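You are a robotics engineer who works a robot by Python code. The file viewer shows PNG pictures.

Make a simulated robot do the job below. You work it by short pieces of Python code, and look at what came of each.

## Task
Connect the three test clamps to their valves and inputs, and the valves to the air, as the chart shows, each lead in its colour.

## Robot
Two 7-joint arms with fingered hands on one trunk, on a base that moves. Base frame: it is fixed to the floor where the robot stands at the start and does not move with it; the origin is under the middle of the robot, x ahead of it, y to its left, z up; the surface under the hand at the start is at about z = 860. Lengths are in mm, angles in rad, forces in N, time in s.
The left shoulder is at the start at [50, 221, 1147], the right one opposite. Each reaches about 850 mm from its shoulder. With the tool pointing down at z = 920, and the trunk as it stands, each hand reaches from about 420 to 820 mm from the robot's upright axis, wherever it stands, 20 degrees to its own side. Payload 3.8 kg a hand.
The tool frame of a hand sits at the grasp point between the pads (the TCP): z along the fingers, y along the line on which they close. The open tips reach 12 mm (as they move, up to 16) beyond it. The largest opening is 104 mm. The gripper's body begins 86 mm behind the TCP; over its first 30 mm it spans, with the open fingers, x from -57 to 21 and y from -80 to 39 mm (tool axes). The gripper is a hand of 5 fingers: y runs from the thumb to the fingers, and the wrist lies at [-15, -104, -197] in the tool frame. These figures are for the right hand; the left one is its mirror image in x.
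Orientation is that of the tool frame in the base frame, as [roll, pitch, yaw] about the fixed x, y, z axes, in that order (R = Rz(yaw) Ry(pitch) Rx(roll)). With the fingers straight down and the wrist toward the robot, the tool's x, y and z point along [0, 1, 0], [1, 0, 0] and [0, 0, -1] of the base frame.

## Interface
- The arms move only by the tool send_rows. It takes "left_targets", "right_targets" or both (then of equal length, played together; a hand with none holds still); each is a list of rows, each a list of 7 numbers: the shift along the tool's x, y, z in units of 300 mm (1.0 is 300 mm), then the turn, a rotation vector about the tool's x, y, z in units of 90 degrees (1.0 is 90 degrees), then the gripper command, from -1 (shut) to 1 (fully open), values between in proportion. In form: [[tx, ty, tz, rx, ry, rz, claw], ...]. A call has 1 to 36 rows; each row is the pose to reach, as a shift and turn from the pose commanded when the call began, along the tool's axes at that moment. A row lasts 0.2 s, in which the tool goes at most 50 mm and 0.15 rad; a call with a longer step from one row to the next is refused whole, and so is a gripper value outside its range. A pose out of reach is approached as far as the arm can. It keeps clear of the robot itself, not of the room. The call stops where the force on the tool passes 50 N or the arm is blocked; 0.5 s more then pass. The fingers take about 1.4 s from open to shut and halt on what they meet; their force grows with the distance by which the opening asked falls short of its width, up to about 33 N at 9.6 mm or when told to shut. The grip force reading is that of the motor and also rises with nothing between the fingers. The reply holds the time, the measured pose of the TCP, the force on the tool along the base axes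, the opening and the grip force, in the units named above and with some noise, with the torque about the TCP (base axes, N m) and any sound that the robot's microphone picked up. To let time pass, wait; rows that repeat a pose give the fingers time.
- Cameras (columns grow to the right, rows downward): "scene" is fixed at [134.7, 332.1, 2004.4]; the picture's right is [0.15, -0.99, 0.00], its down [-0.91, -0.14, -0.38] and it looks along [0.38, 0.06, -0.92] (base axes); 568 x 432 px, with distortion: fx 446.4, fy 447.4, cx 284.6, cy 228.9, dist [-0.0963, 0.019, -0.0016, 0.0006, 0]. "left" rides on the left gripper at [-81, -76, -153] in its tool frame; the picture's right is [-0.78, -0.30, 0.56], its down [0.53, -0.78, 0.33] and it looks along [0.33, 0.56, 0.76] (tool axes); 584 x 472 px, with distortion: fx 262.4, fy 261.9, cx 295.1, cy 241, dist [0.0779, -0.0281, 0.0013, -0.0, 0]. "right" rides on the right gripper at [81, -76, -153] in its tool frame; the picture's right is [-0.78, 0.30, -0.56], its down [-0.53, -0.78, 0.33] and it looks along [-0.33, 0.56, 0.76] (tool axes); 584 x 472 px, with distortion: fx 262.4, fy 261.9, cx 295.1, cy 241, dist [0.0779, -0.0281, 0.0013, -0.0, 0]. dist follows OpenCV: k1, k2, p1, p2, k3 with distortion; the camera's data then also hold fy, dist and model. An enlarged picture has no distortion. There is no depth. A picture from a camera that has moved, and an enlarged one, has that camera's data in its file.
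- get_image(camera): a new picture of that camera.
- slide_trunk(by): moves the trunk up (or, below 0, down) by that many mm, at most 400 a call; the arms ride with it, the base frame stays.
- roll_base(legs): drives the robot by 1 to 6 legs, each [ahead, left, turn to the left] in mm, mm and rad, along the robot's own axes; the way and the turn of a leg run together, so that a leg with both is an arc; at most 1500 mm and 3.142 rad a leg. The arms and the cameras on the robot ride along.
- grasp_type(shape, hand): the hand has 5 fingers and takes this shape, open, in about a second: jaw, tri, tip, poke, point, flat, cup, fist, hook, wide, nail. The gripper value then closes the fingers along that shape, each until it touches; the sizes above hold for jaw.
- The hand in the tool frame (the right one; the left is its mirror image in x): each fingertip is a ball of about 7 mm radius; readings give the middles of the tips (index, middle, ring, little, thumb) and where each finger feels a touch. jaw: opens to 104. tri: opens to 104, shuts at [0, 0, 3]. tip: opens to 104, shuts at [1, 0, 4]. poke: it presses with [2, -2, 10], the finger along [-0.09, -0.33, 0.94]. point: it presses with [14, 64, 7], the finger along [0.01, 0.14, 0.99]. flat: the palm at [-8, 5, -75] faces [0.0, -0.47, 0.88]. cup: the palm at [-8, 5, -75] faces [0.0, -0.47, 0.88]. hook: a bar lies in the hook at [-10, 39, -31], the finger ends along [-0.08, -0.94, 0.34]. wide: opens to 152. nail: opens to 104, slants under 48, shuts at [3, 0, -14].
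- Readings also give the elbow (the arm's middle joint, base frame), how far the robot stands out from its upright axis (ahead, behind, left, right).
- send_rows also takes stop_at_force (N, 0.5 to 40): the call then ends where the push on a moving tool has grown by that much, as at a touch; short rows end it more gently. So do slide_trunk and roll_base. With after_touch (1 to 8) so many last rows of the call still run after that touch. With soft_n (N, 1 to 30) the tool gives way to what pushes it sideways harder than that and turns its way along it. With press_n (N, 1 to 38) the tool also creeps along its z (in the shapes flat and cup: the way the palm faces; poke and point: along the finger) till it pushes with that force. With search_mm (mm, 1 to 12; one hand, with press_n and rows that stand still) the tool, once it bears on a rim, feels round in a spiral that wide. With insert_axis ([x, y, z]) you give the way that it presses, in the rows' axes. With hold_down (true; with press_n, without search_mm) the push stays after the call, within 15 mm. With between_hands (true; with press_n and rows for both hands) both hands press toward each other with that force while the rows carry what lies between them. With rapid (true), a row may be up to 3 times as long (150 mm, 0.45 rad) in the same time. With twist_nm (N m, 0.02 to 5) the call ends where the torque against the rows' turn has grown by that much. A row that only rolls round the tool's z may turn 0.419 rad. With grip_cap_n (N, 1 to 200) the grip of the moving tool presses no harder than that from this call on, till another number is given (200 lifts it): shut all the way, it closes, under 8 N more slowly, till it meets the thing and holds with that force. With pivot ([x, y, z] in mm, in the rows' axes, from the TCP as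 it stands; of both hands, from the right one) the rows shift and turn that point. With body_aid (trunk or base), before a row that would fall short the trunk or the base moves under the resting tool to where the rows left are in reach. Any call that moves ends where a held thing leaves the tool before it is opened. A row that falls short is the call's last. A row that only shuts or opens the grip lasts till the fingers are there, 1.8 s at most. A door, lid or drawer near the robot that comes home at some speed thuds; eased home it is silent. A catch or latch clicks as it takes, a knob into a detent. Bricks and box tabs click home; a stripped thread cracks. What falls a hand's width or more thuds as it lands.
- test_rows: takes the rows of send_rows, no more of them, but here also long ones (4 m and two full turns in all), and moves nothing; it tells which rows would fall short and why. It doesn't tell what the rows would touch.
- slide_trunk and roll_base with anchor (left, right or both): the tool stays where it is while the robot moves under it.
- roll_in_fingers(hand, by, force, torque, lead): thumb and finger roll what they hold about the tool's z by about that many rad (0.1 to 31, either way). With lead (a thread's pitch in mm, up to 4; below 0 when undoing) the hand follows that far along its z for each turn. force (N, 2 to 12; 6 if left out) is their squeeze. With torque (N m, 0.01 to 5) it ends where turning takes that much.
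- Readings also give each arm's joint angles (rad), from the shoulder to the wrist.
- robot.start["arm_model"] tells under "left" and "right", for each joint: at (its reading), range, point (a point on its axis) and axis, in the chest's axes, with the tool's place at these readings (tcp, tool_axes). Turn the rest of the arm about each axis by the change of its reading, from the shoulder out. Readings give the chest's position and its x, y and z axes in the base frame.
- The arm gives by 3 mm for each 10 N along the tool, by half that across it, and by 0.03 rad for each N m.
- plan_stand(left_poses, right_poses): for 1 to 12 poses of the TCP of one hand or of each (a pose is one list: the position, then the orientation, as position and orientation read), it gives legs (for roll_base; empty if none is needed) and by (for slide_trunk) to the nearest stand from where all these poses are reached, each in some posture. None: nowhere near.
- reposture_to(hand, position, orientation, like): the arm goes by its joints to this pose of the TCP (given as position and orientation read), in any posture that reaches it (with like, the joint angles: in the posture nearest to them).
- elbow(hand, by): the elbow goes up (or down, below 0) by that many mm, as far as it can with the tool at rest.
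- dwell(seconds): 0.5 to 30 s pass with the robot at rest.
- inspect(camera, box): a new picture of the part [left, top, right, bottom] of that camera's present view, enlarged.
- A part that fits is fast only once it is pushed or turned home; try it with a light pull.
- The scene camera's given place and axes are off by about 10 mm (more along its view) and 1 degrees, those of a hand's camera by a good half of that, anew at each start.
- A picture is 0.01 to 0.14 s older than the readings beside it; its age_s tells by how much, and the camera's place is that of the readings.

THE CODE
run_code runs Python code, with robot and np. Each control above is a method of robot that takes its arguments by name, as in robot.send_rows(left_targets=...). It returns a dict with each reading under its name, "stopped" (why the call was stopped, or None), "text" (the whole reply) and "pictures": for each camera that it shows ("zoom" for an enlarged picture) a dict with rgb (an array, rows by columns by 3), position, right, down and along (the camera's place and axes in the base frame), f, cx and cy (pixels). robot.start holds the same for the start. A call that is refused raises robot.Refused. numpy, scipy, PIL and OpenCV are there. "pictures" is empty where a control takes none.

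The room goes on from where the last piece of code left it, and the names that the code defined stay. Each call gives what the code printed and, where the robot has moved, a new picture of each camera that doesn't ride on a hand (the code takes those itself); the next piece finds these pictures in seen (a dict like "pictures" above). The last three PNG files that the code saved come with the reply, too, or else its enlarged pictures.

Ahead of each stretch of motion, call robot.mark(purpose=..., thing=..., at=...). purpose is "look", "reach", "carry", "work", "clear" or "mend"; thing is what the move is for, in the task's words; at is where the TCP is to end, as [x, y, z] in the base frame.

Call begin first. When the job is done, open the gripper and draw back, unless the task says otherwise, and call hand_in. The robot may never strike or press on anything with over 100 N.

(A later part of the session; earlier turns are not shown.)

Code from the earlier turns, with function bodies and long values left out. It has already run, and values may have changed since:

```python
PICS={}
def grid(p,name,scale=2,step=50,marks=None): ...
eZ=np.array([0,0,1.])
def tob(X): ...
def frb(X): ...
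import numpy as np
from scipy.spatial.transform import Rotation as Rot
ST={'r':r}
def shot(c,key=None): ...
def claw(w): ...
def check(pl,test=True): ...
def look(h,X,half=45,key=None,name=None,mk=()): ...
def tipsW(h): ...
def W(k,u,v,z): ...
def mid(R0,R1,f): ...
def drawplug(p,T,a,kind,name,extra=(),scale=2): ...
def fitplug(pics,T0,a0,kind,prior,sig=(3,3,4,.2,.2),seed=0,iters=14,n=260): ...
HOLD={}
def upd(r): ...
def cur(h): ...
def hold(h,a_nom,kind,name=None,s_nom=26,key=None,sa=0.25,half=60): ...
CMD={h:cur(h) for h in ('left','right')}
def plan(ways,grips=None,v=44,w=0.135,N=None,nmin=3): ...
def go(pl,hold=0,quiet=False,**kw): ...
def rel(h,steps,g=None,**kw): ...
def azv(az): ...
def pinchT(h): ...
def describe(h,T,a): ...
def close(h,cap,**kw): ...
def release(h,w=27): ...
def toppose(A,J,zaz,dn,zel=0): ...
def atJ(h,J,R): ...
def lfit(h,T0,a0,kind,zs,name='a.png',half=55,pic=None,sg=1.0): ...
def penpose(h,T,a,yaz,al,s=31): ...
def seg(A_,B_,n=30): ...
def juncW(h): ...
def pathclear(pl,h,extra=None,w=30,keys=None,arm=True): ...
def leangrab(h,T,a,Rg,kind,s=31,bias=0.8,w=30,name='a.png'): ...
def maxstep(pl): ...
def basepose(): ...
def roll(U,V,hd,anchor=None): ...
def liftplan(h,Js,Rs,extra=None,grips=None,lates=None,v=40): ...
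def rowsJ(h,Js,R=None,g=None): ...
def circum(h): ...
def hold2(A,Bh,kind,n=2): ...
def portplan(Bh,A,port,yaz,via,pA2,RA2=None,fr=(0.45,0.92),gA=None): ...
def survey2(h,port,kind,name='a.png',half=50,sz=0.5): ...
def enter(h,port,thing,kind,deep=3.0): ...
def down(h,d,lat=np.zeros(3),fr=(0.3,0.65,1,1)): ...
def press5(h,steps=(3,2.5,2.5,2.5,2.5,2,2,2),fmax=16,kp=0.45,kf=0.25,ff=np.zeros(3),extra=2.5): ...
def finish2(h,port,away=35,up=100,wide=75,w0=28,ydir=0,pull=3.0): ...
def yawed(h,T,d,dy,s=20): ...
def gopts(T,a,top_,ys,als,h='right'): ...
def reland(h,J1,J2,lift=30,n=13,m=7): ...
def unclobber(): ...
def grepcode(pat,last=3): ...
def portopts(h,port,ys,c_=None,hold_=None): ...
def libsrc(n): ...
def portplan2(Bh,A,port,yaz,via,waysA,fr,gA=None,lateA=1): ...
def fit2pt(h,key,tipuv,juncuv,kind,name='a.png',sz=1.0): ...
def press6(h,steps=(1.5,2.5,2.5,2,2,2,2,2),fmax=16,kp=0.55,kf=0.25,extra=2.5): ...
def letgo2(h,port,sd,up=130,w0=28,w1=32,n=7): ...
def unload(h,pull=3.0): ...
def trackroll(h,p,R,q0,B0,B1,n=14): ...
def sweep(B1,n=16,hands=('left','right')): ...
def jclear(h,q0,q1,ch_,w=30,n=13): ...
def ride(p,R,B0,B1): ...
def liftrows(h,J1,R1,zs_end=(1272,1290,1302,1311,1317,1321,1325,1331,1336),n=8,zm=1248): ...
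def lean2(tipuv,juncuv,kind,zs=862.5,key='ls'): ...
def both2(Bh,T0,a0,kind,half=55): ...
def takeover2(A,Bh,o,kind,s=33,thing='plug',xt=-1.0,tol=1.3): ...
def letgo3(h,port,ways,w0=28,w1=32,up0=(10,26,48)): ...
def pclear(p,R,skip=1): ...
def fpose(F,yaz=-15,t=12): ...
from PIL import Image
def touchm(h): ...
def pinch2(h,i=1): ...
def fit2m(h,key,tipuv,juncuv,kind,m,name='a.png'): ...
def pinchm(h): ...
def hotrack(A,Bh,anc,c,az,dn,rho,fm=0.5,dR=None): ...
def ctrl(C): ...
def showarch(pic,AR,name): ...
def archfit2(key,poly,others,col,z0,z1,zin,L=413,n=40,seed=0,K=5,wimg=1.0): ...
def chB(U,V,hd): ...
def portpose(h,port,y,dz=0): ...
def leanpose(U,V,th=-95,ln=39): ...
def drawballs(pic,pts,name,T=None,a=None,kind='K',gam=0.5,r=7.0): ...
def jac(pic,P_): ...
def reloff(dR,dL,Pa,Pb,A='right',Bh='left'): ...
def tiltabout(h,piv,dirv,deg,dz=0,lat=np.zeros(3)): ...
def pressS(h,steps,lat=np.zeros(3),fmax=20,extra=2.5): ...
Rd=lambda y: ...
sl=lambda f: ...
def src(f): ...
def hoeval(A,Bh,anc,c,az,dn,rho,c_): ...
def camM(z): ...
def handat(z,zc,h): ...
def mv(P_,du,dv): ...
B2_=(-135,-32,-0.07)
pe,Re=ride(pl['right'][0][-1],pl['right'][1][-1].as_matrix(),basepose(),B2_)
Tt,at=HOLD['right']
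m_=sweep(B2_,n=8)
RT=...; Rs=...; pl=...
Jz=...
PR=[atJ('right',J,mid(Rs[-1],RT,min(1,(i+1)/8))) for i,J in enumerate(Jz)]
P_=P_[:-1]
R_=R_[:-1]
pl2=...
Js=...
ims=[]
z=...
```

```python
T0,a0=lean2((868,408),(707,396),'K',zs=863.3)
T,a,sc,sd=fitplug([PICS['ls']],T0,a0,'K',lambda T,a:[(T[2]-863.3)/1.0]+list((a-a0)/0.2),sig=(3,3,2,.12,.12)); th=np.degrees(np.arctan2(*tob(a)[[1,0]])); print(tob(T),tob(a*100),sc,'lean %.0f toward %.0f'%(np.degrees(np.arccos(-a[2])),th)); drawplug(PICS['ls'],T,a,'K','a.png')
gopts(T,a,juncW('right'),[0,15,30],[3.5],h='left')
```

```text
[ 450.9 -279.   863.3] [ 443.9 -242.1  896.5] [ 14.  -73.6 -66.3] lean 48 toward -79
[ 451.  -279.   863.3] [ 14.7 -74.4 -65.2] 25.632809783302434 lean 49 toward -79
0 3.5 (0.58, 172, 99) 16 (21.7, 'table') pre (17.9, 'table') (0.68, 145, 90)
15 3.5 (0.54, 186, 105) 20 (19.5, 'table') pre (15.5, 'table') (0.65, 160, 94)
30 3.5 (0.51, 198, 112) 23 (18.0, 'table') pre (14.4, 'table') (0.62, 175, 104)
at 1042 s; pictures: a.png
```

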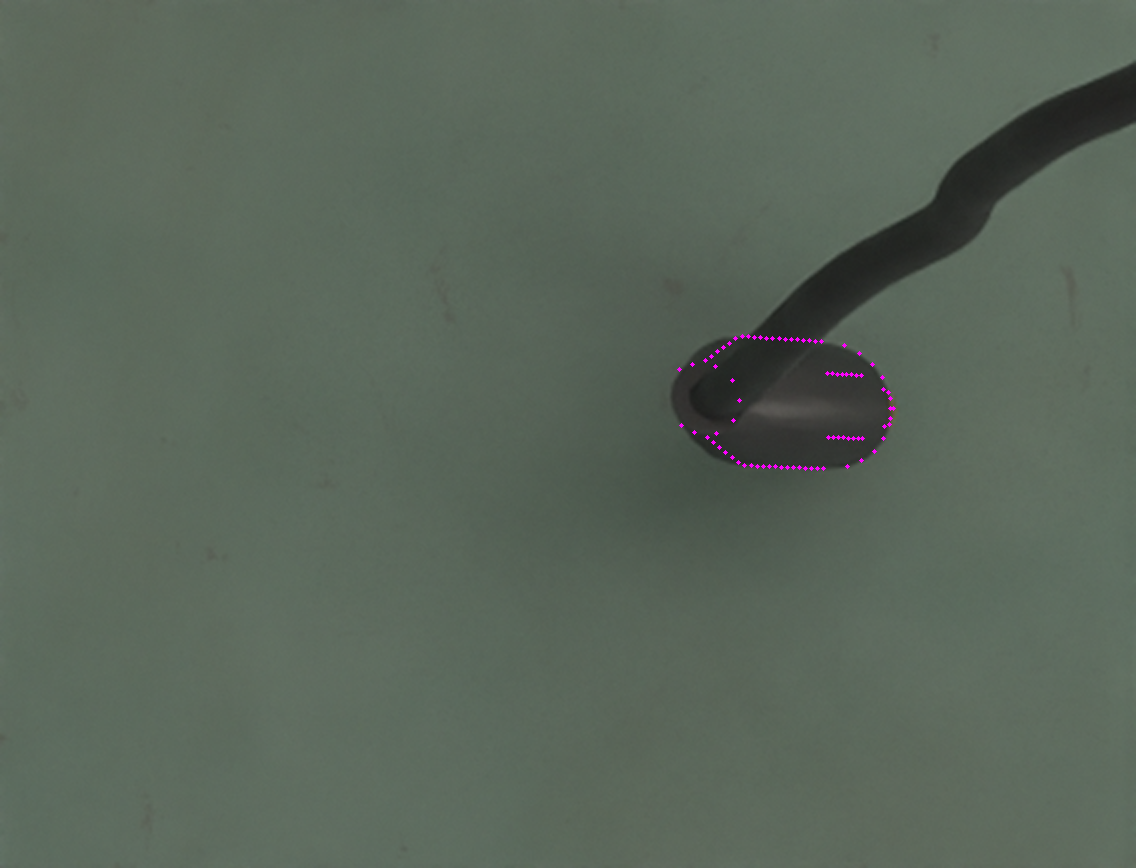

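```python
pg,Rg=penpose('left',T,a,21,3.5); pp=pg+Rg@[25,0,-26]; print(tob(pg),tob(pp))
p0,R0=CMD['left']; sl=lambda f: mid(R0,Rg,f)
ways=[(frb([545,200,1128]),sl(0.08)),(frb([525,60,1120]),sl(0.3)),(frb([470,-110,1035]),sl(0.78)),(pp+frb([0,22,38]),Rg),(pp,Rg)]
pl=plan({'left':ways},{'left':claw(36)})
check(pl); cab=seg(T-a*52,juncW('right'),60)[4:]; pathclear(pl,'left',cab,36)
```

```text
[ 445.4 -254.   885.6] [ 435.9 -219.3  885.9]
left N 17 clear 16 (19.1, 'table', [45.0, 18.0, -52.0]) track (0.42, 0.42, 63) [1.06, 0.22, -1.28, 1.48, 0.3, -0.96, 2.0]
arm-arm 9 145
every row is in reach
left fingertips at the last pose, as now bent (base frame): [[485.0, -165.0, 888.0], [480.0, -154.0, 875.0], [435.0, -115.0, 907.0], [428.0, -103.0, 904.0], [441.0, -176.0, 886.0]]
[[43, 99, 398, 0.82, 182], [50, 99, 371, 0.84, 185], [71, 99, 333, 0.82, 187], [61, 99, 296, 0.81, 184], [61, 99, 260, 0.82, 187], [74, 99, 227, 0.86, 189], [95, 99, 196, 0.88, 188], [97, 99, 171, 0.92, 183], [104, 99, 151, 0.94, 173], [112, 99, 134, 0.9, 152], [124, 99, 115, 0.86, 120], [135, 99, 86, 0.84, 103], [140, 99, 65, 0.83, 100], [151, 85, 49, 0.81, 103], [162, 49, 30, 0.73, 103], [163, 27, 31, 0.68, 100], [164, 19, 35, 0.66, 98]]
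at 1042 s; pictures: scene
```

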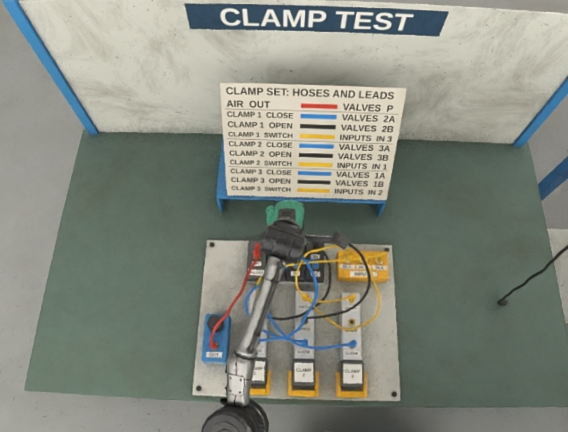

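```python
robot.mark(purpose='reach',thing='lower plug of the last black lead',at=[float(x) for x in pg])
r=go(pl,hold=1)
T,a=lfit('left',T,a,'K',863.3,name='b.png',half=60)
```

```text
["left joints allow a turn about the tool's z of: [2.443, -1.745]"]
err [1.  0.  1.7] 0.003 t 1046.2 None [] left [ 434.8 -218.7  883.5] F [0.7, 0.2, 0.5] w 36.5 g 0.0 tips [-9.1, 24.8, 3.8] [-0.8, -24.4, 2.5] touch []
plug [ 450.9 -271.7  862.8] axis [ 15.7 -73.8 -65.6] lean 49 toward -78 score 36
left tip(tool) [-23.1   3.5  54. ] alpha 3.2 ay 0.8 s 52.1 off [-19.6   2.4  -1.1] tip(bench) [ 450.9 -271.7  862.8] tilt 49.0
at 1046 s; pictures: scene, b.png
```

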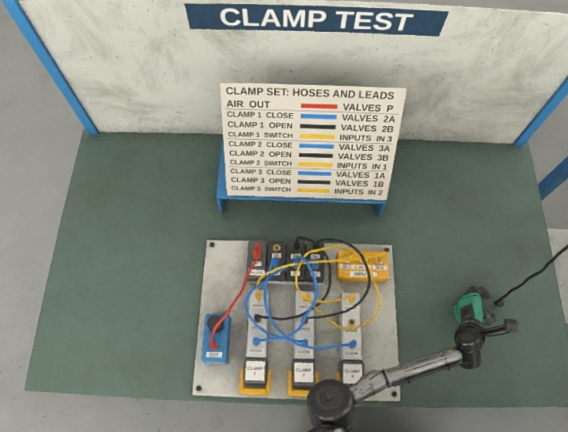

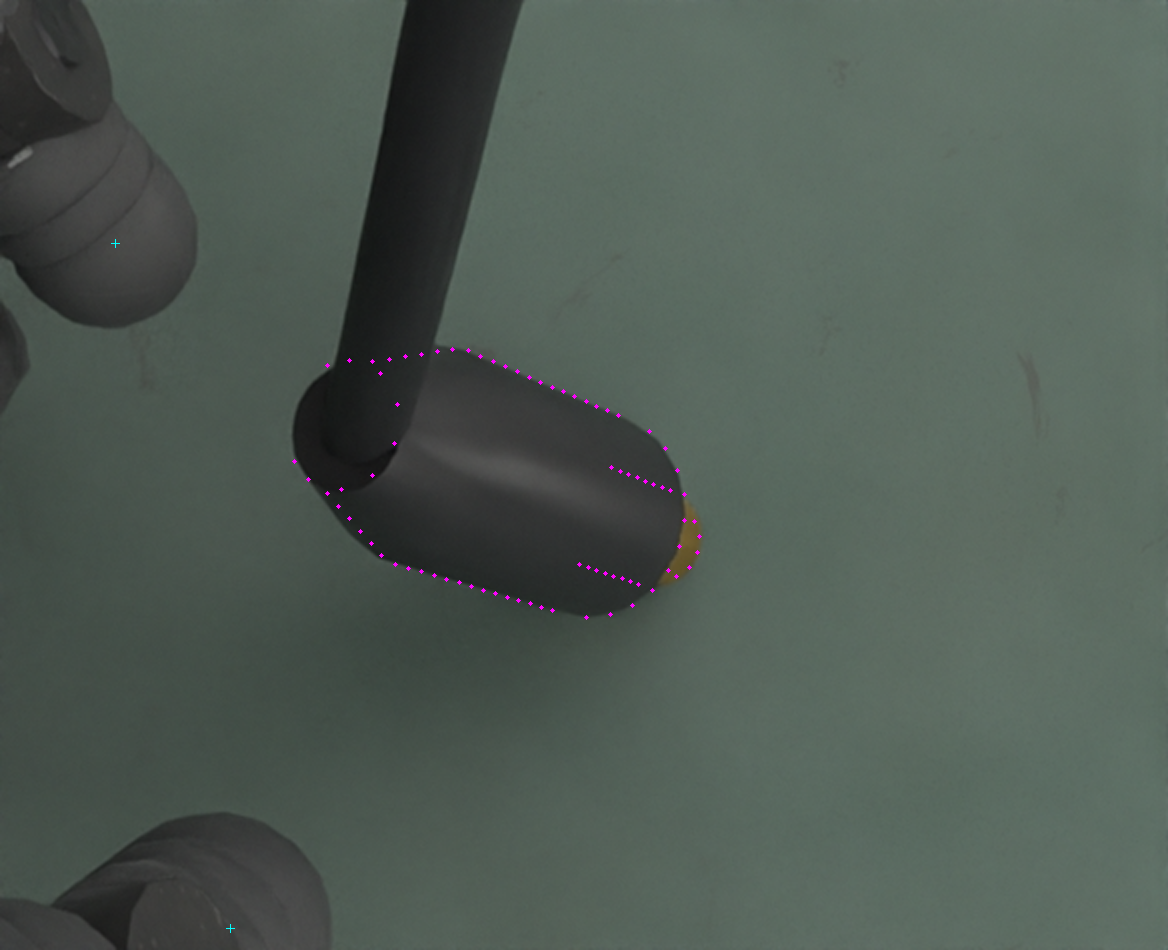

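```python
pg,Rg=penpose('left',T,a,21,3.0)
T2,a2=leangrab('left',T,a,Rg,'K',s=31.5,bias=0.0)
```

```text
["left joints allow a turn about the tool's z of: [2.094, -1.396]"]
err [-0.7  0.3 -0.4] 0.006 t 1047.6 None [] left [ 445.9 -247.1  885.4] F [0.8, -0.3, -0.2] w 30.4 g 0.1 tips [-8.5, 20.3, 4.2] [-0.5, -23.0, 2.7] touch []
plug [ 451.9 -271.5  862.8] axis [ 14.7 -75.5 -63.9] lean 50 toward -79 score 38
left tip(tool) [-0.2  0.7 35. ] alpha 4.2 ay -0.7 s 31.8 off [2.3 2.1 0.2] tip(bench) [ 451.9 -271.5  862.8] tilt 50.3
at 1048 s; pictures: scene, a.png
```

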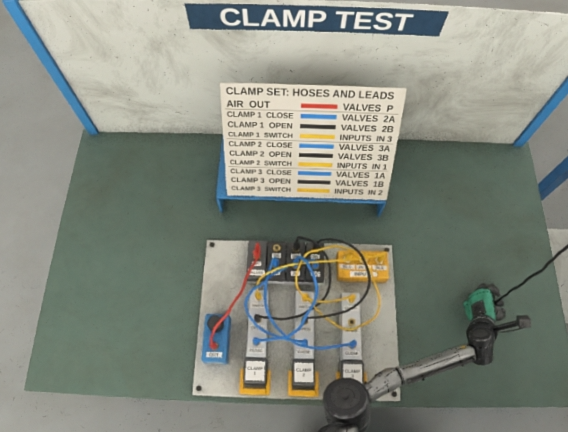

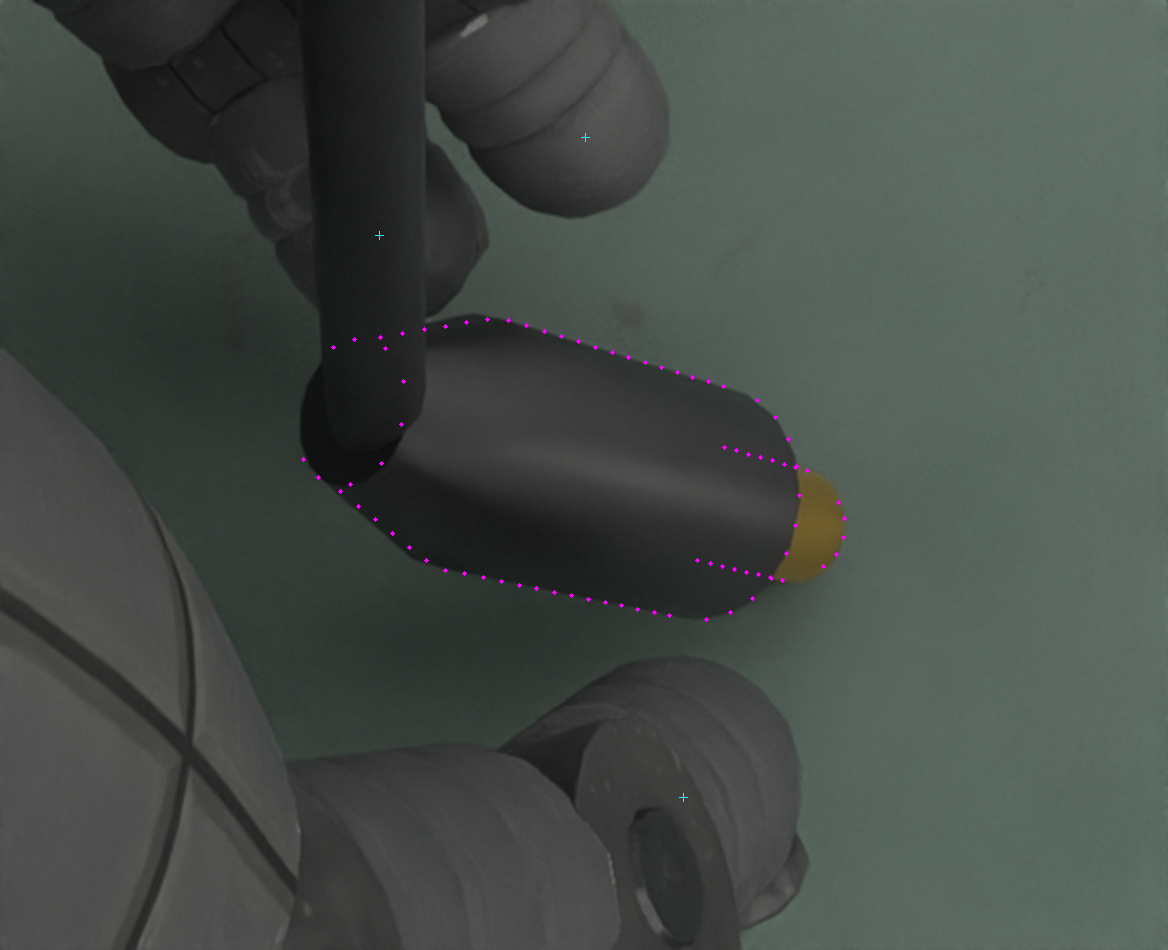

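```python
R=CMD['left'][1]
d_=R@np.array([1.7,0.6,0])
rel('left',[d_*0.7,d_])
p,R=cur('left'); m=np.mean(pinchT('left'),0); Tt=R.T@(T2-p); at=R.T@a2; s_=(Tt-m)@at; off=Tt-at*s_-m; print(off,s_)
if -0.9<off[0]<1.5:
    close('left',18)
    hold('left',cur('left')[1].T@a2,'K','a.png',s_nom=31)
    print(circum('left'))
    portopts('left','C3O',(0,-15,-30,-45,-60),hold_=HOLD['left'])
    portopts('left','1B',(10,0,-10,-20,-30,-45),hold_=HOLD['left'])
```

```text
["left joints allow a turn about the tool's z of: [2.094, -1.396]"]
err [ 0.2 -0.3  0.6] 0.003 t 1048.9 None [] left [ 446.7 -247.3  885.6] F [-0.4, 0.2, -0.1] w 30.5 g 0.0 tips [-8.5, 20.3, 4.2] [-0.5, -23.0, 2.7] touch []
   moved [-0.8  1.9 -2.3]
[-0.7  2.1 -0. ] 31.849611999377974
t 1050.9 None [] left [ 446.8 -247.2  885.5] F [0.1, -0.1, 0.2] w 0.0 g 0.0 tips [-8.8, 2.9, 4.5] [-0.1, -7.1, 4.2] touch []
score 13 left tip(tool) [10.3  1.  32.7] alpha -14.8 ay 4.0 s 30.2 off [ 2.5  1.3 -0.8] tip(bench) [ 448.5 -260.8  854.4] tilt 30.8
(array([0.2, 1.9, 4.4]), np.float64(9.027859736105901))
C3O 0 [(0.44, {'K2': -5, 'B3': 22}, 97, (36.9, 'clamp')), (0.45, {'Y1': 5, 'B2': 15, 'Y3': 13, 'K2': -2}, 84, (9.9, 'clamp'))]
C3O -15 [(0.53, {'Y3': 24, 'K2': -7, 'B3': 15}, 83, (36.9, 'clamp')), (0.54, {'Y1': 6, 'B2': 19, 'Y3': 10, 'K2': -7, 'B3': 18}, 69, (9.9, 'clamp'))]
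C3O -30 [(0.64, {'Y3': 24, 'K2': -9, 'B3': 9}, 76, (36.9, 'clamp')), (0.65, {'Y1': 8, 'B2': 24, 'Y3': 10, 'K2': -10, 'B3': 7}, 55, (9.9, 'clamp'))]
C3O -45 [(0.77, {'Y1': 25, 'K2': -4, 'B3': 6}, 71, (36.9, 'clamp')), (0.77, {'Y1': 6, 'Y3': 7, 'K2': -6, 'B3': -7}, 51, (9.9, 'clamp'))]
C3O -60 [(0.82, {'Y1': 23, 'K2': -8, 'B3': 2}, 67, (36.9, 'clamp')), (0.85, {'Y1': 2, 'Y3': 8, 'K2': -5, 'B3': -16}, 46, (9.9, 'clamp'))]
1B 10 [(0.61, {'R': 5, 'B2': 14, 'Y2': 21}, 36, (41.7, 'valves')), (0.6, {'R': -5, 'B1': 25, 'B2': 4, 'Y2': 16}, 19, (14.7, 'valves'))]
1B 0 [(0.46, {'R': 12, 'B2': 14}, 69, (41.7, 'valves')), (0.45, {'R': 1, 'B2': 4, 'Y2': 22}, 45, (14.8, 'valves'))]
1B -10 [(0.25, {'R': 9, 'B2': 15}, 62, (41.8, 'valves')), (0.24, {'R': -1, 'B2': 7}, 39, (14.8, 'valves'))]
1B -20 [(-1, {'R': 5, 'B2': 18}, None, (41.8, 'valves')), (-1, {'R': -5, 'B2': 11}, None, (14.8, 'valves'))]
1B -30 [(-1, {'R': 3, 'K1': 24, 'B2': 21}, None, (41.7, 'valves')), (-1, {'R': -6, 'K1': 25, 'B2': 15}, None, (14.8, 'valves'))]
1B -45 [(-1, {'R': 1, 'K1': 22, 'B2': 23}, None, (41.7, 'valves')), (-1, {'R': -8, 'K1': 19, 'B2': 20}, None, (14.7, 'valves'))]
at 1051 s; pictures: scene, a.png
```

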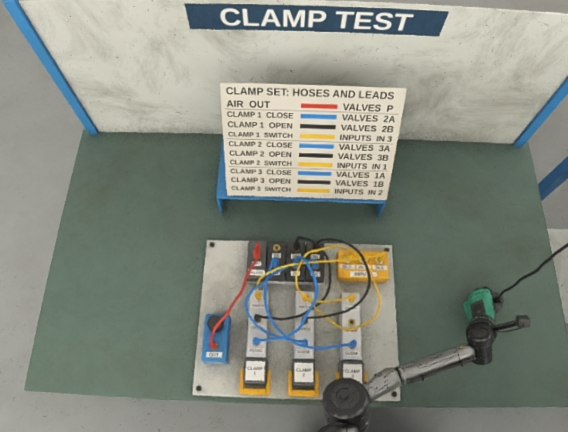

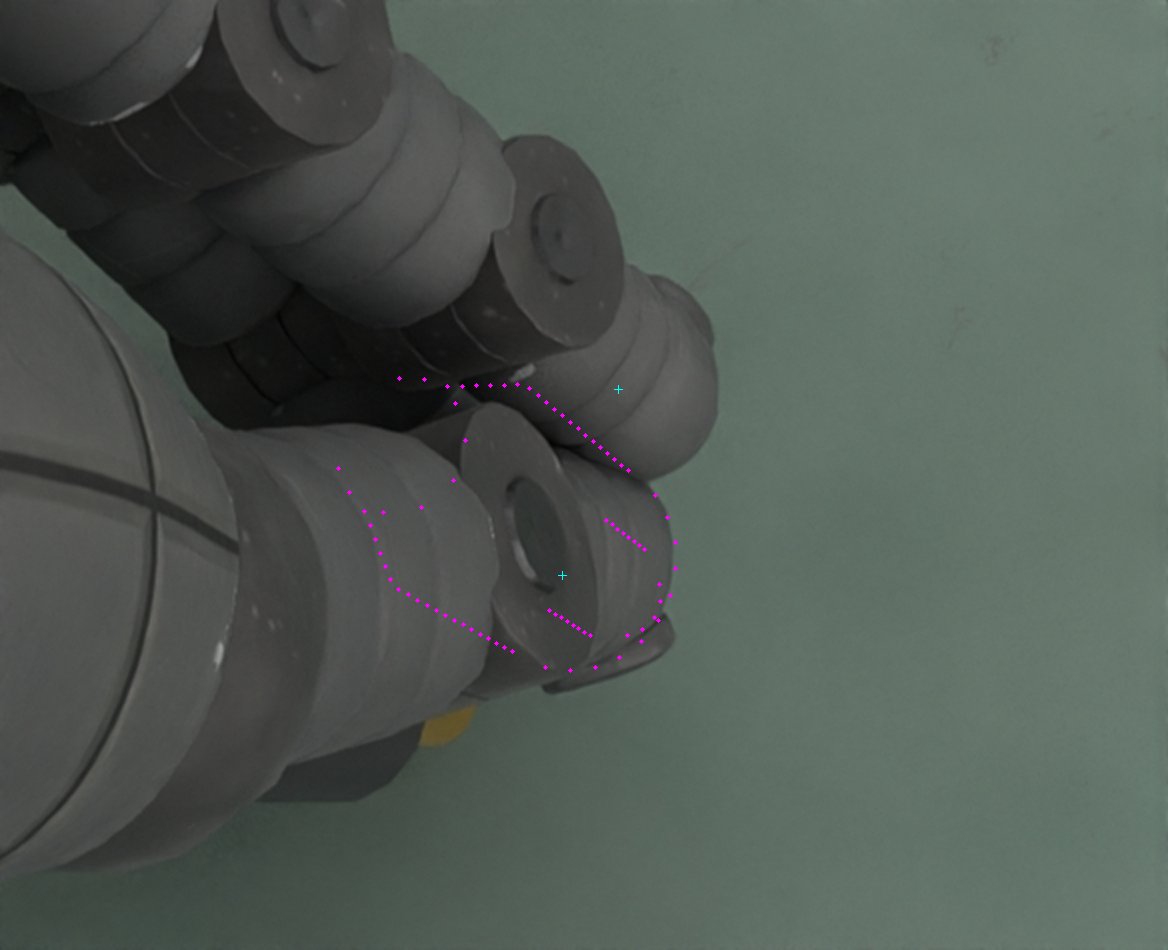

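```python
z=look('left',cur('left')[0],150,'l1'); im=np.clip(255*(z['rgb']/255.)**0.6,0,255).astype(np.uint8); Image.fromarray(im).resize((1168,944),Image.BICUBIC).save('a.png')
z=look('scene',frb([440,-240,900]),45,'ls'); im=np.clip(255*(z['rgb']/255.)**0.6,0,255).astype(np.uint8); Image.fromarray(im).resize((1136,864),Image.BICUBIC).save('b.png')
z=shot('right'); Image.fromarray(z['rgb']).save('c.png')
print(ST['r']['left_fingertips'],ST['r']['left_touch'],ST['r']['right_ft_force'])
```

```text
Traceback (most recent call last):
  File "code544", line 4, in <module>
    print(ST['r']['left_fingertips'],ST['r']['left_touch'],ST['r']['right_ft_force'])
                                     ~~~~~~~^^^^^^^^^^^^^^
KeyError: 'left_touch'
at 1055 s; pictures: a.png, b.png, c.png
```

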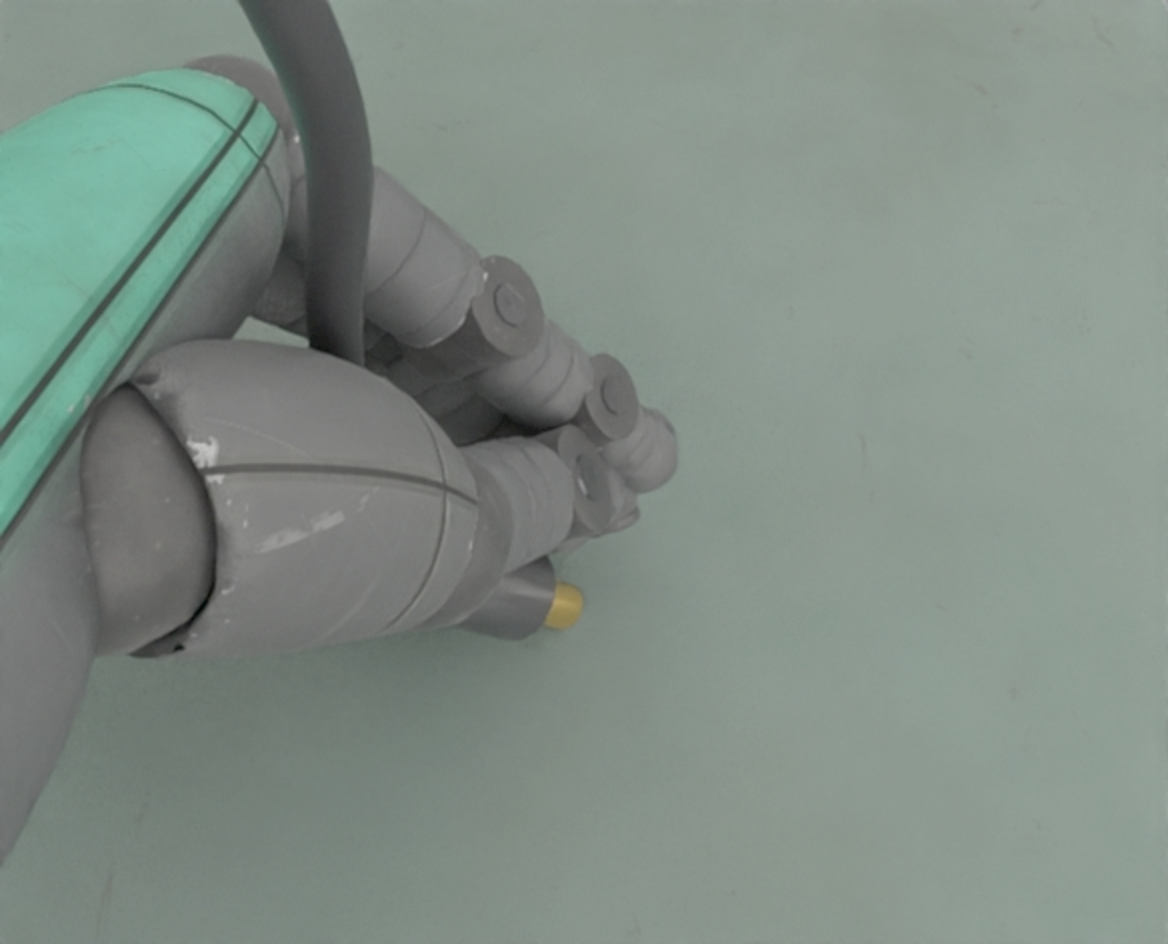

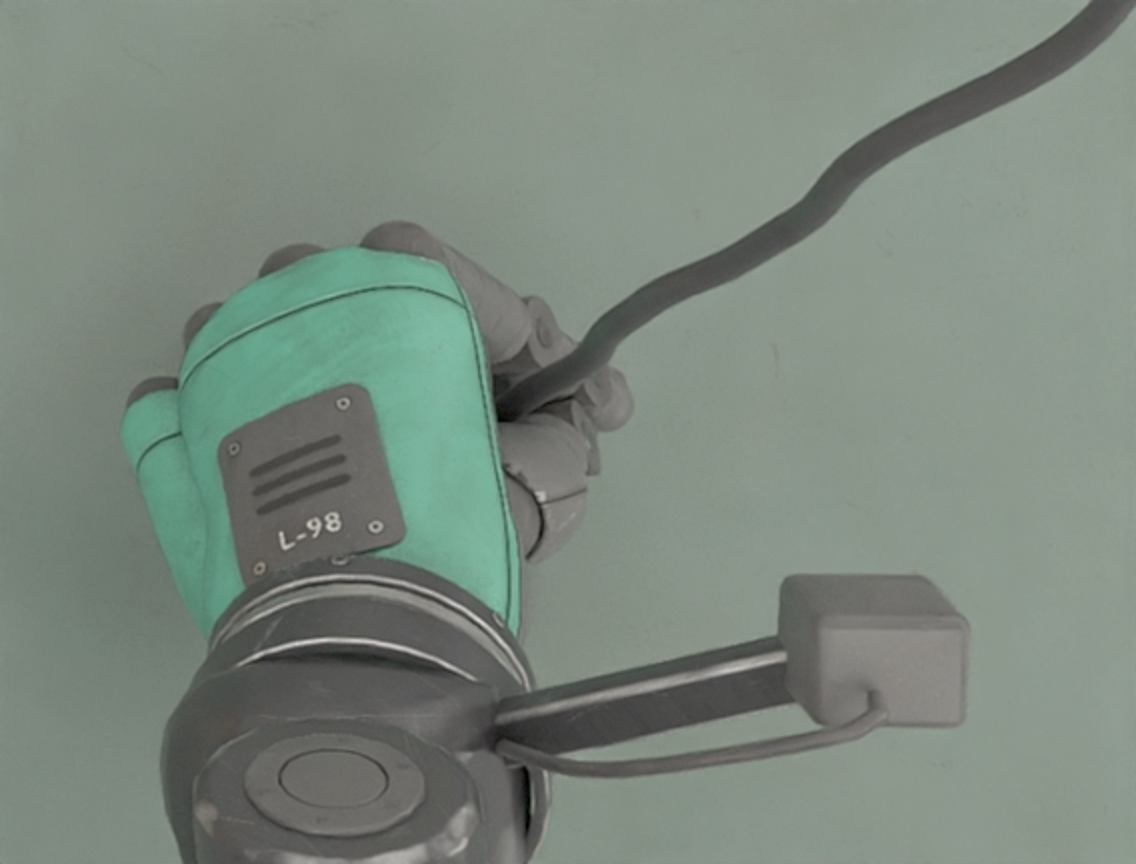

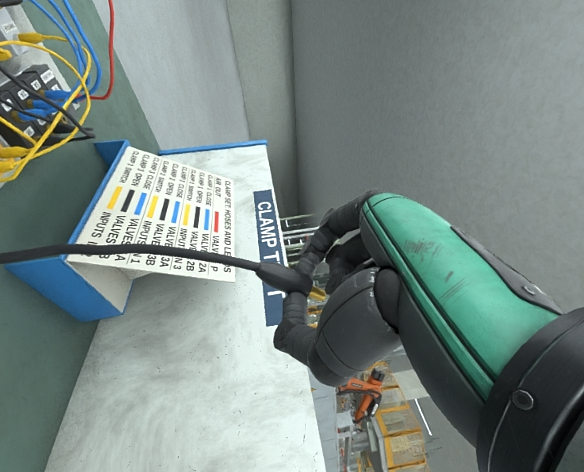

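```python
upd(robot.dwell(seconds=0.5))
z=look('left',cur('left')[0]+cur('left')[1]@[15,-10,10],70,'lf')
Tg=W('l1',567,606,863.5); print(tob(Tg))
best_=None
for az_ in (-100,-80,-60):
    for ln in (45,60):
        a0=azv(az_)*np.sin(np.radians(ln))-eZ*np.cos(np.radians(ln))
        T_,a_,sc,sd=fitplug([z],Tg,a0,'K',lambda T,a:[(T[2]-863.5)/1.0]+list((a-a0)/0.3),sig=(2,2,1,.1,.1))
        if best_ is None or sc>best_[0]: best_=(sc,T_,a_)
sc,T_,a_=best_; print(sc,tob(T_),tob(a_*100)); describe('left',T_,a_); p,R=cur('left'); print('junction tool',R.T@(T_-a_*50-p))
drawballs(z,tipsW('left')[[0,1,4]],'a.png',T_,a_,gam=0.6)
```

```text
[ 431.6 -244.9  863.5]
20.753666371730255 [ 430.7 -245.5  863.4] [  4.  -75.9 -64.9]
left tip(tool) [ 18.3 -12.6  13.1] alpha 2.6 ay -6.9 s 10.1 off [ 18.3 -11.7  -0.6] tip(bench) [ 430.7 -245.5  863.4] tilt 49.5
junction tool [ 20.5  -6.6 -36.5]
at 1058 s; pictures: scene, a.png
```

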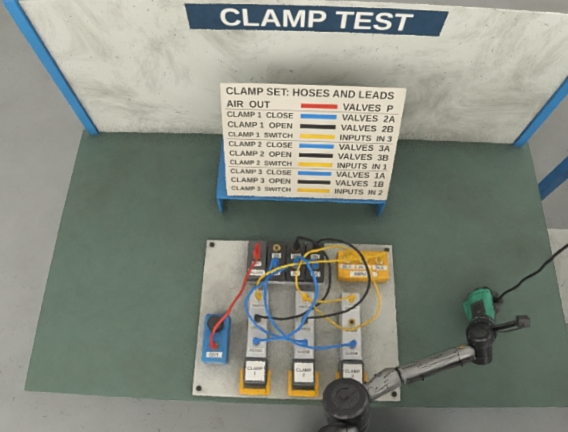

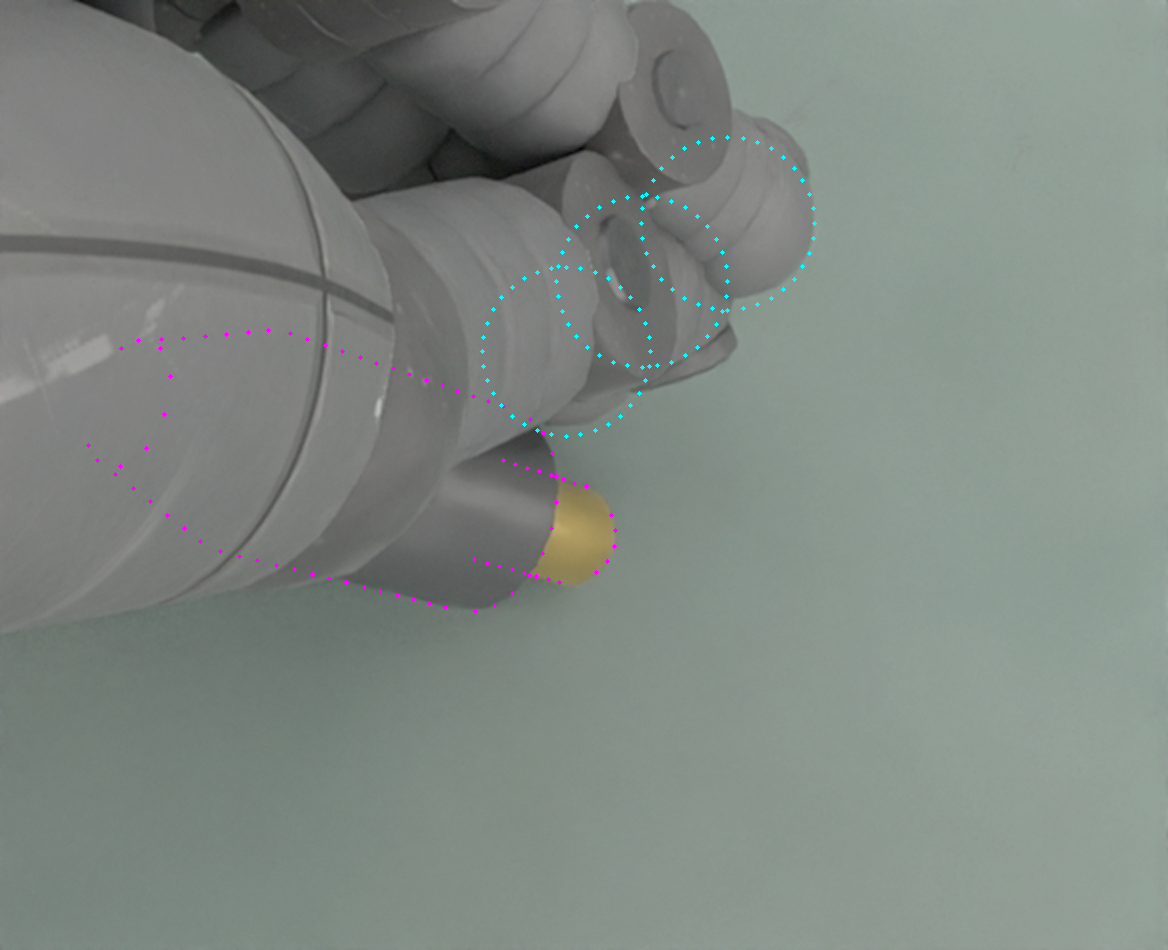

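```python
pg,Rg=penpose('left',T_,a_,15,3.0,s=31.5)
robot.mark(purpose='mend',thing='lower plug of the last black lead',at=[float(x) for x in pg])
release('left',36); p,R=CMD['left']
p1=pg-Rg[:,0]*16-Rg[:,2]*2
pl=plan({'left':[(p1,Rg)]},v=9); go(pl,hold=2)
T,a=lfit('left',T_,a_,'K',863.3,name='b.png',half=60)
```

```text
t 1059.2 None [] left [ 446.8 -247.2  885.5] F [-1.2, 0.3, -0.3] w 35.7 g 0.0 tips [-8.8, 24.9, 3.1] [0.7, -26.6, 3.1] touch []
["left joints allow a turn about the tool's z of: [2.094, -1.571]"]
err [-1.4 -0.3 -0.8] 0.006 t 1060.9 None [] left [ 434.3 -229.6  897.8] F [0.2, 0.2, 0.5] w 36.2 g 0.1 tips [-8.8, 24.9, 3.1] [0.7, -26.6, 3.1] touch []
plug [ 431.5 -248.5  862.9] axis [ -4.6 -76.2 -64.6] lean 50 toward -93 score 39
left tip(tool) [13.1 -0.4 39.8] alpha 2.6 ay -4.9 s 35.6 off [14.2  3.3  0.9] tip(bench) [ 431.5 -248.5  862.9] tilt 49.7
at 1061 s; pictures: scene, b.png
```

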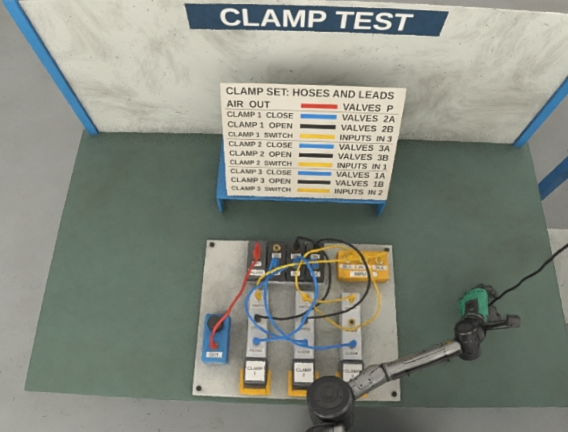

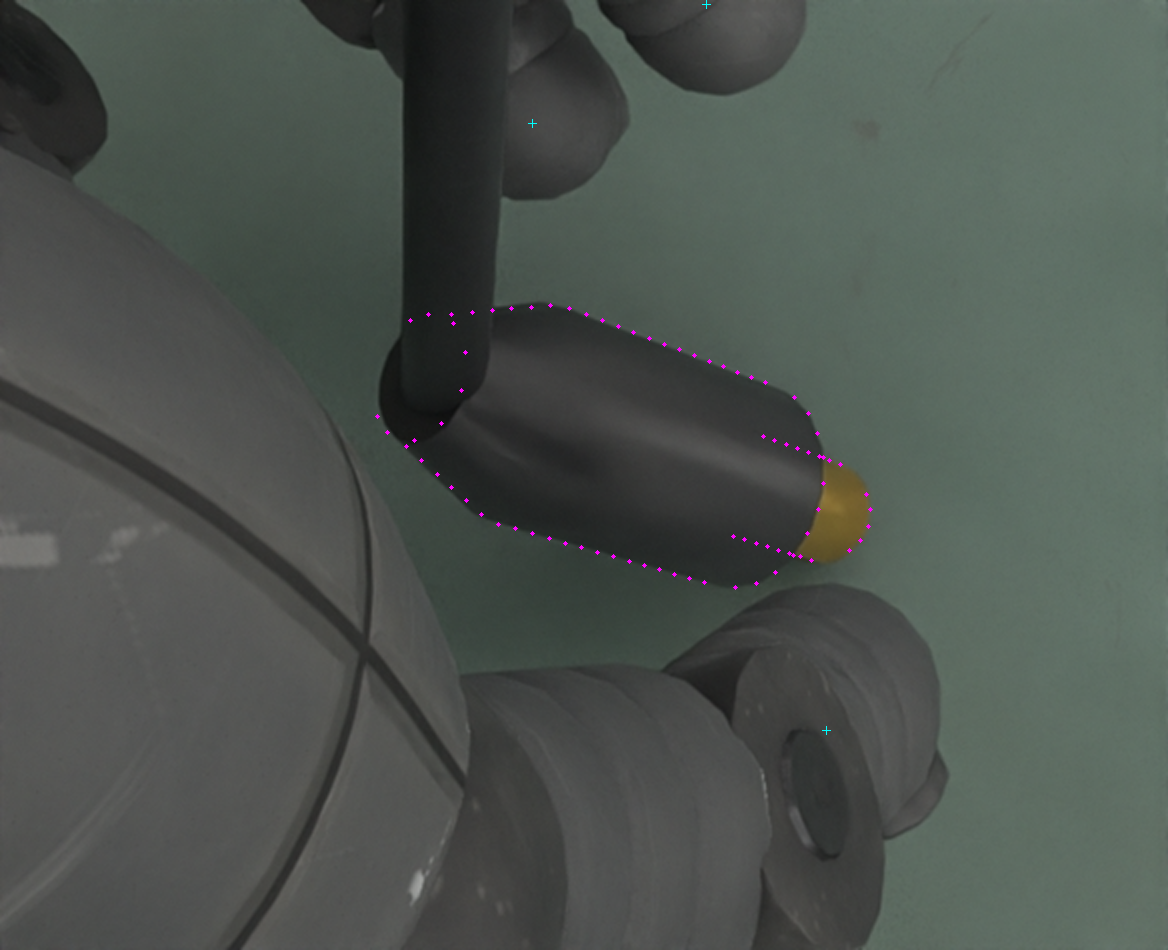

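```python
pg,Rg=penpose('left',T,a,12,2.5,s=31.5)
T2,a2=leangrab('left',T,a,Rg,'K',s=31.5,bias=-0.3,w=28)
print(drawballs(PICS['lf'],tipsW('left')[[0,1,4]],'b.png',T2,a2,gam=0.6))
```

```text
["left joints allow a turn about the tool's z of: [1.745, -1.571]"]
err [-2.1  0.6 -1.2] 0.004 t 1062.4 None [] left [ 433.9 -222.1  885.1] F [0.6, 0.0, 0.1] w 28.1 g 0.0 tips [-8.4, 20.9, 3.8] [0.5, -21.3, 2.9] touch []
plug [ 432.4 -249.5  862.3] axis [ -3.9 -76.2 -64.6] lean 50 toward -93 score 36
left tip(tool) [-0.8  0.5 35.5] alpha 2.5 ay 0.3 s 32.1 off [0.3 0.5 0. ] tip(bench) [ 432.4 -249.5  862.3] tilt 49.8
[(580, 129, 103), (388, 251, 100), (665, 778, 117)]
at 1062 s; pictures: scene, a.png, b.png
```

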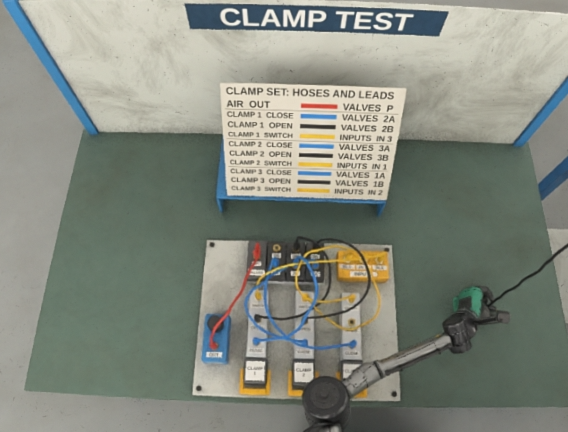

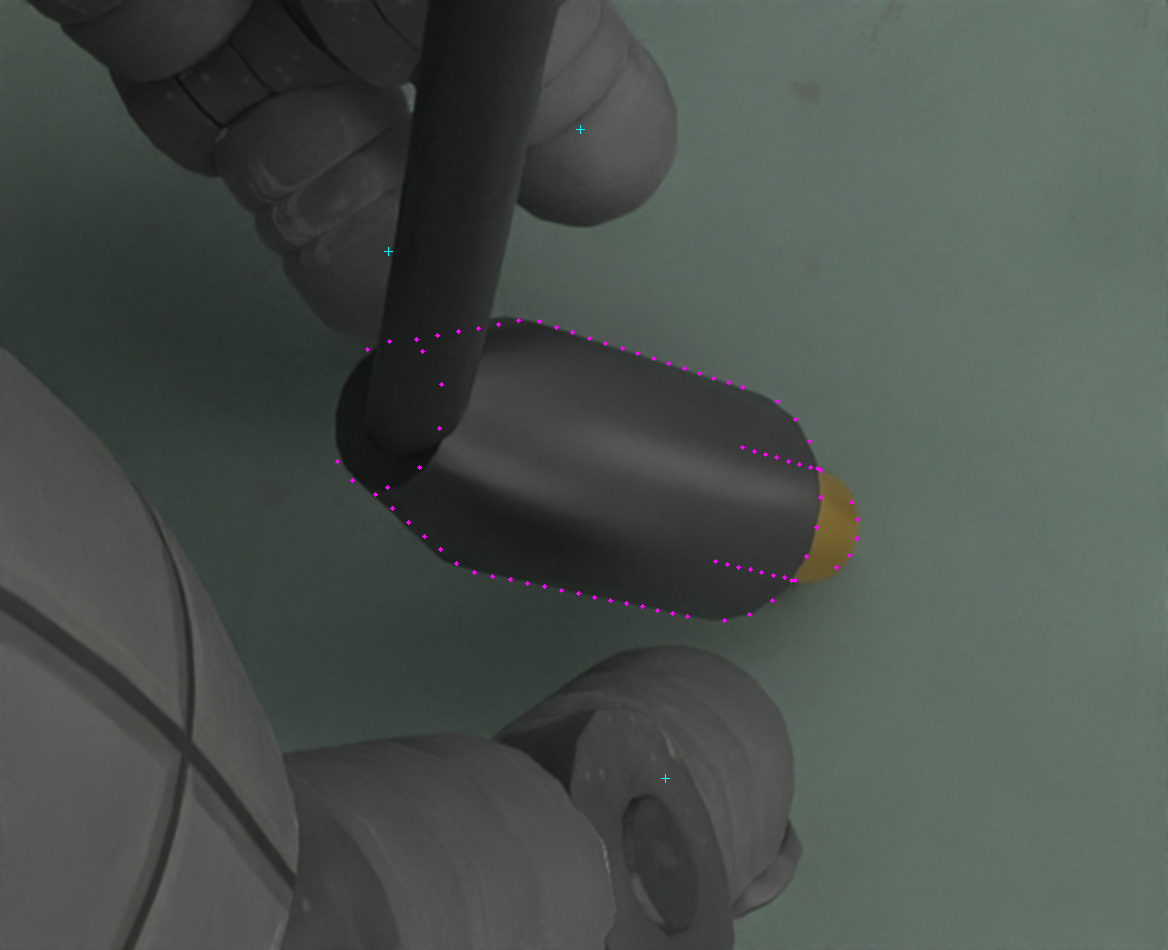

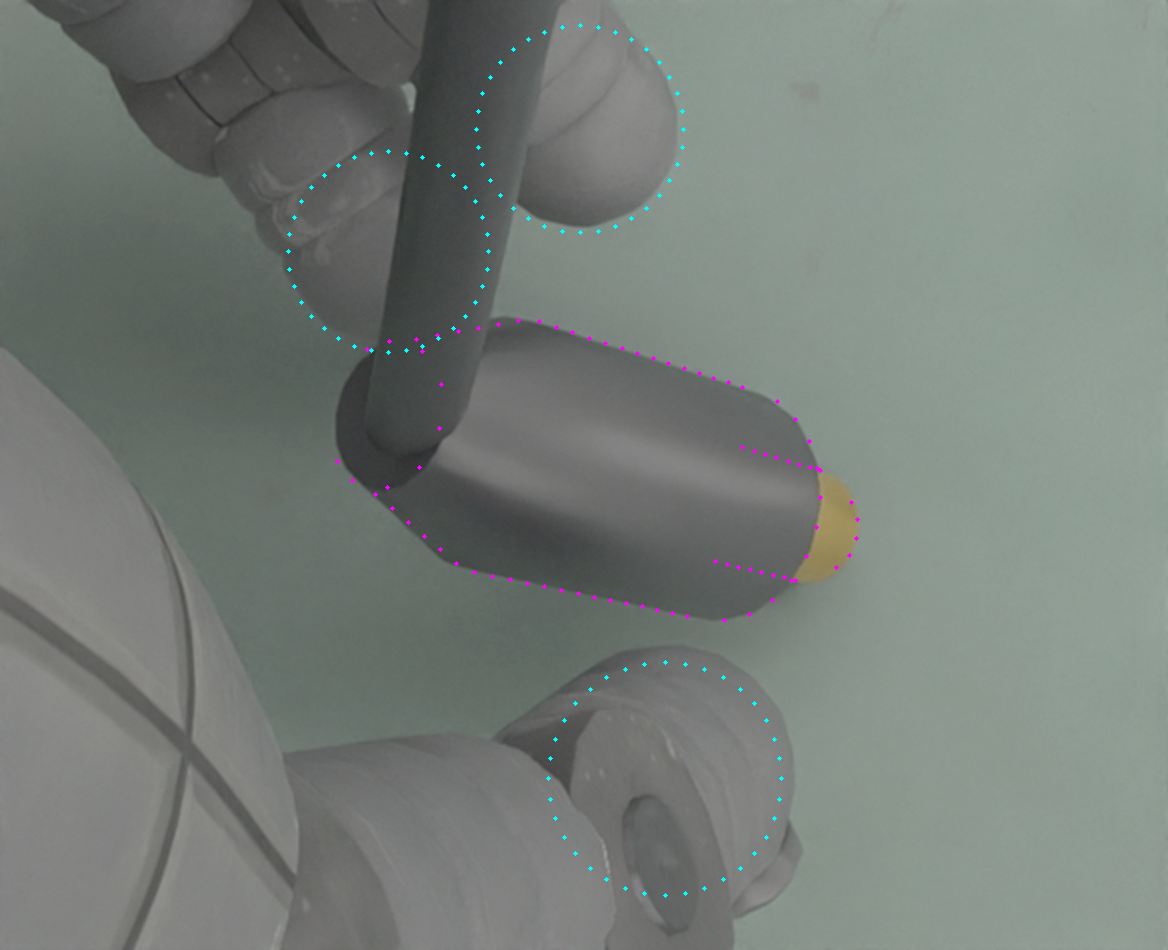

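```python
robot.mark(purpose='reach',thing='lower plug of the last black lead',at=[float(x) for x in cur('left')[0]])
close('left',5); print(ST['r']['left_fingertips'],circum('left'))
hold('left',cur('left')[1].T@a2,'K','a.png',s_nom=31)
```

```text
t 1063.7 None [] left [ 433.7 -222.4  885.2] F [0.9, -0.5, 0.1] w 5.8 g 3.0 tips [-8.6, 8.2, 4.2] [0.1, -16.2, 3.5] touch [[-5.3, 3.9, 4.0], [6.1, 3.7, 3.5], [1.0, -10.3, 3.2]]
[[-8.6, 8.2, 4.2], [7.9, 8.9, 4.0], [24.3, -7.1, -55.9], [36.3, -8.3, -61.4], [0.1, -16.2, 3.5]] (array([ 0.1, -2.4,  3.9]), np.float64(13.75687313907786))
score 26 left tip(tool) [-3.4 -2.8 35.6] alpha 5.6 ay -2.5 s 31.9 off [-0.2  2.4  0.1] tip(bench) [ 429.3 -251.8  864.7] tilt 53.3
at 1064 s; pictures: scene, a.png
```

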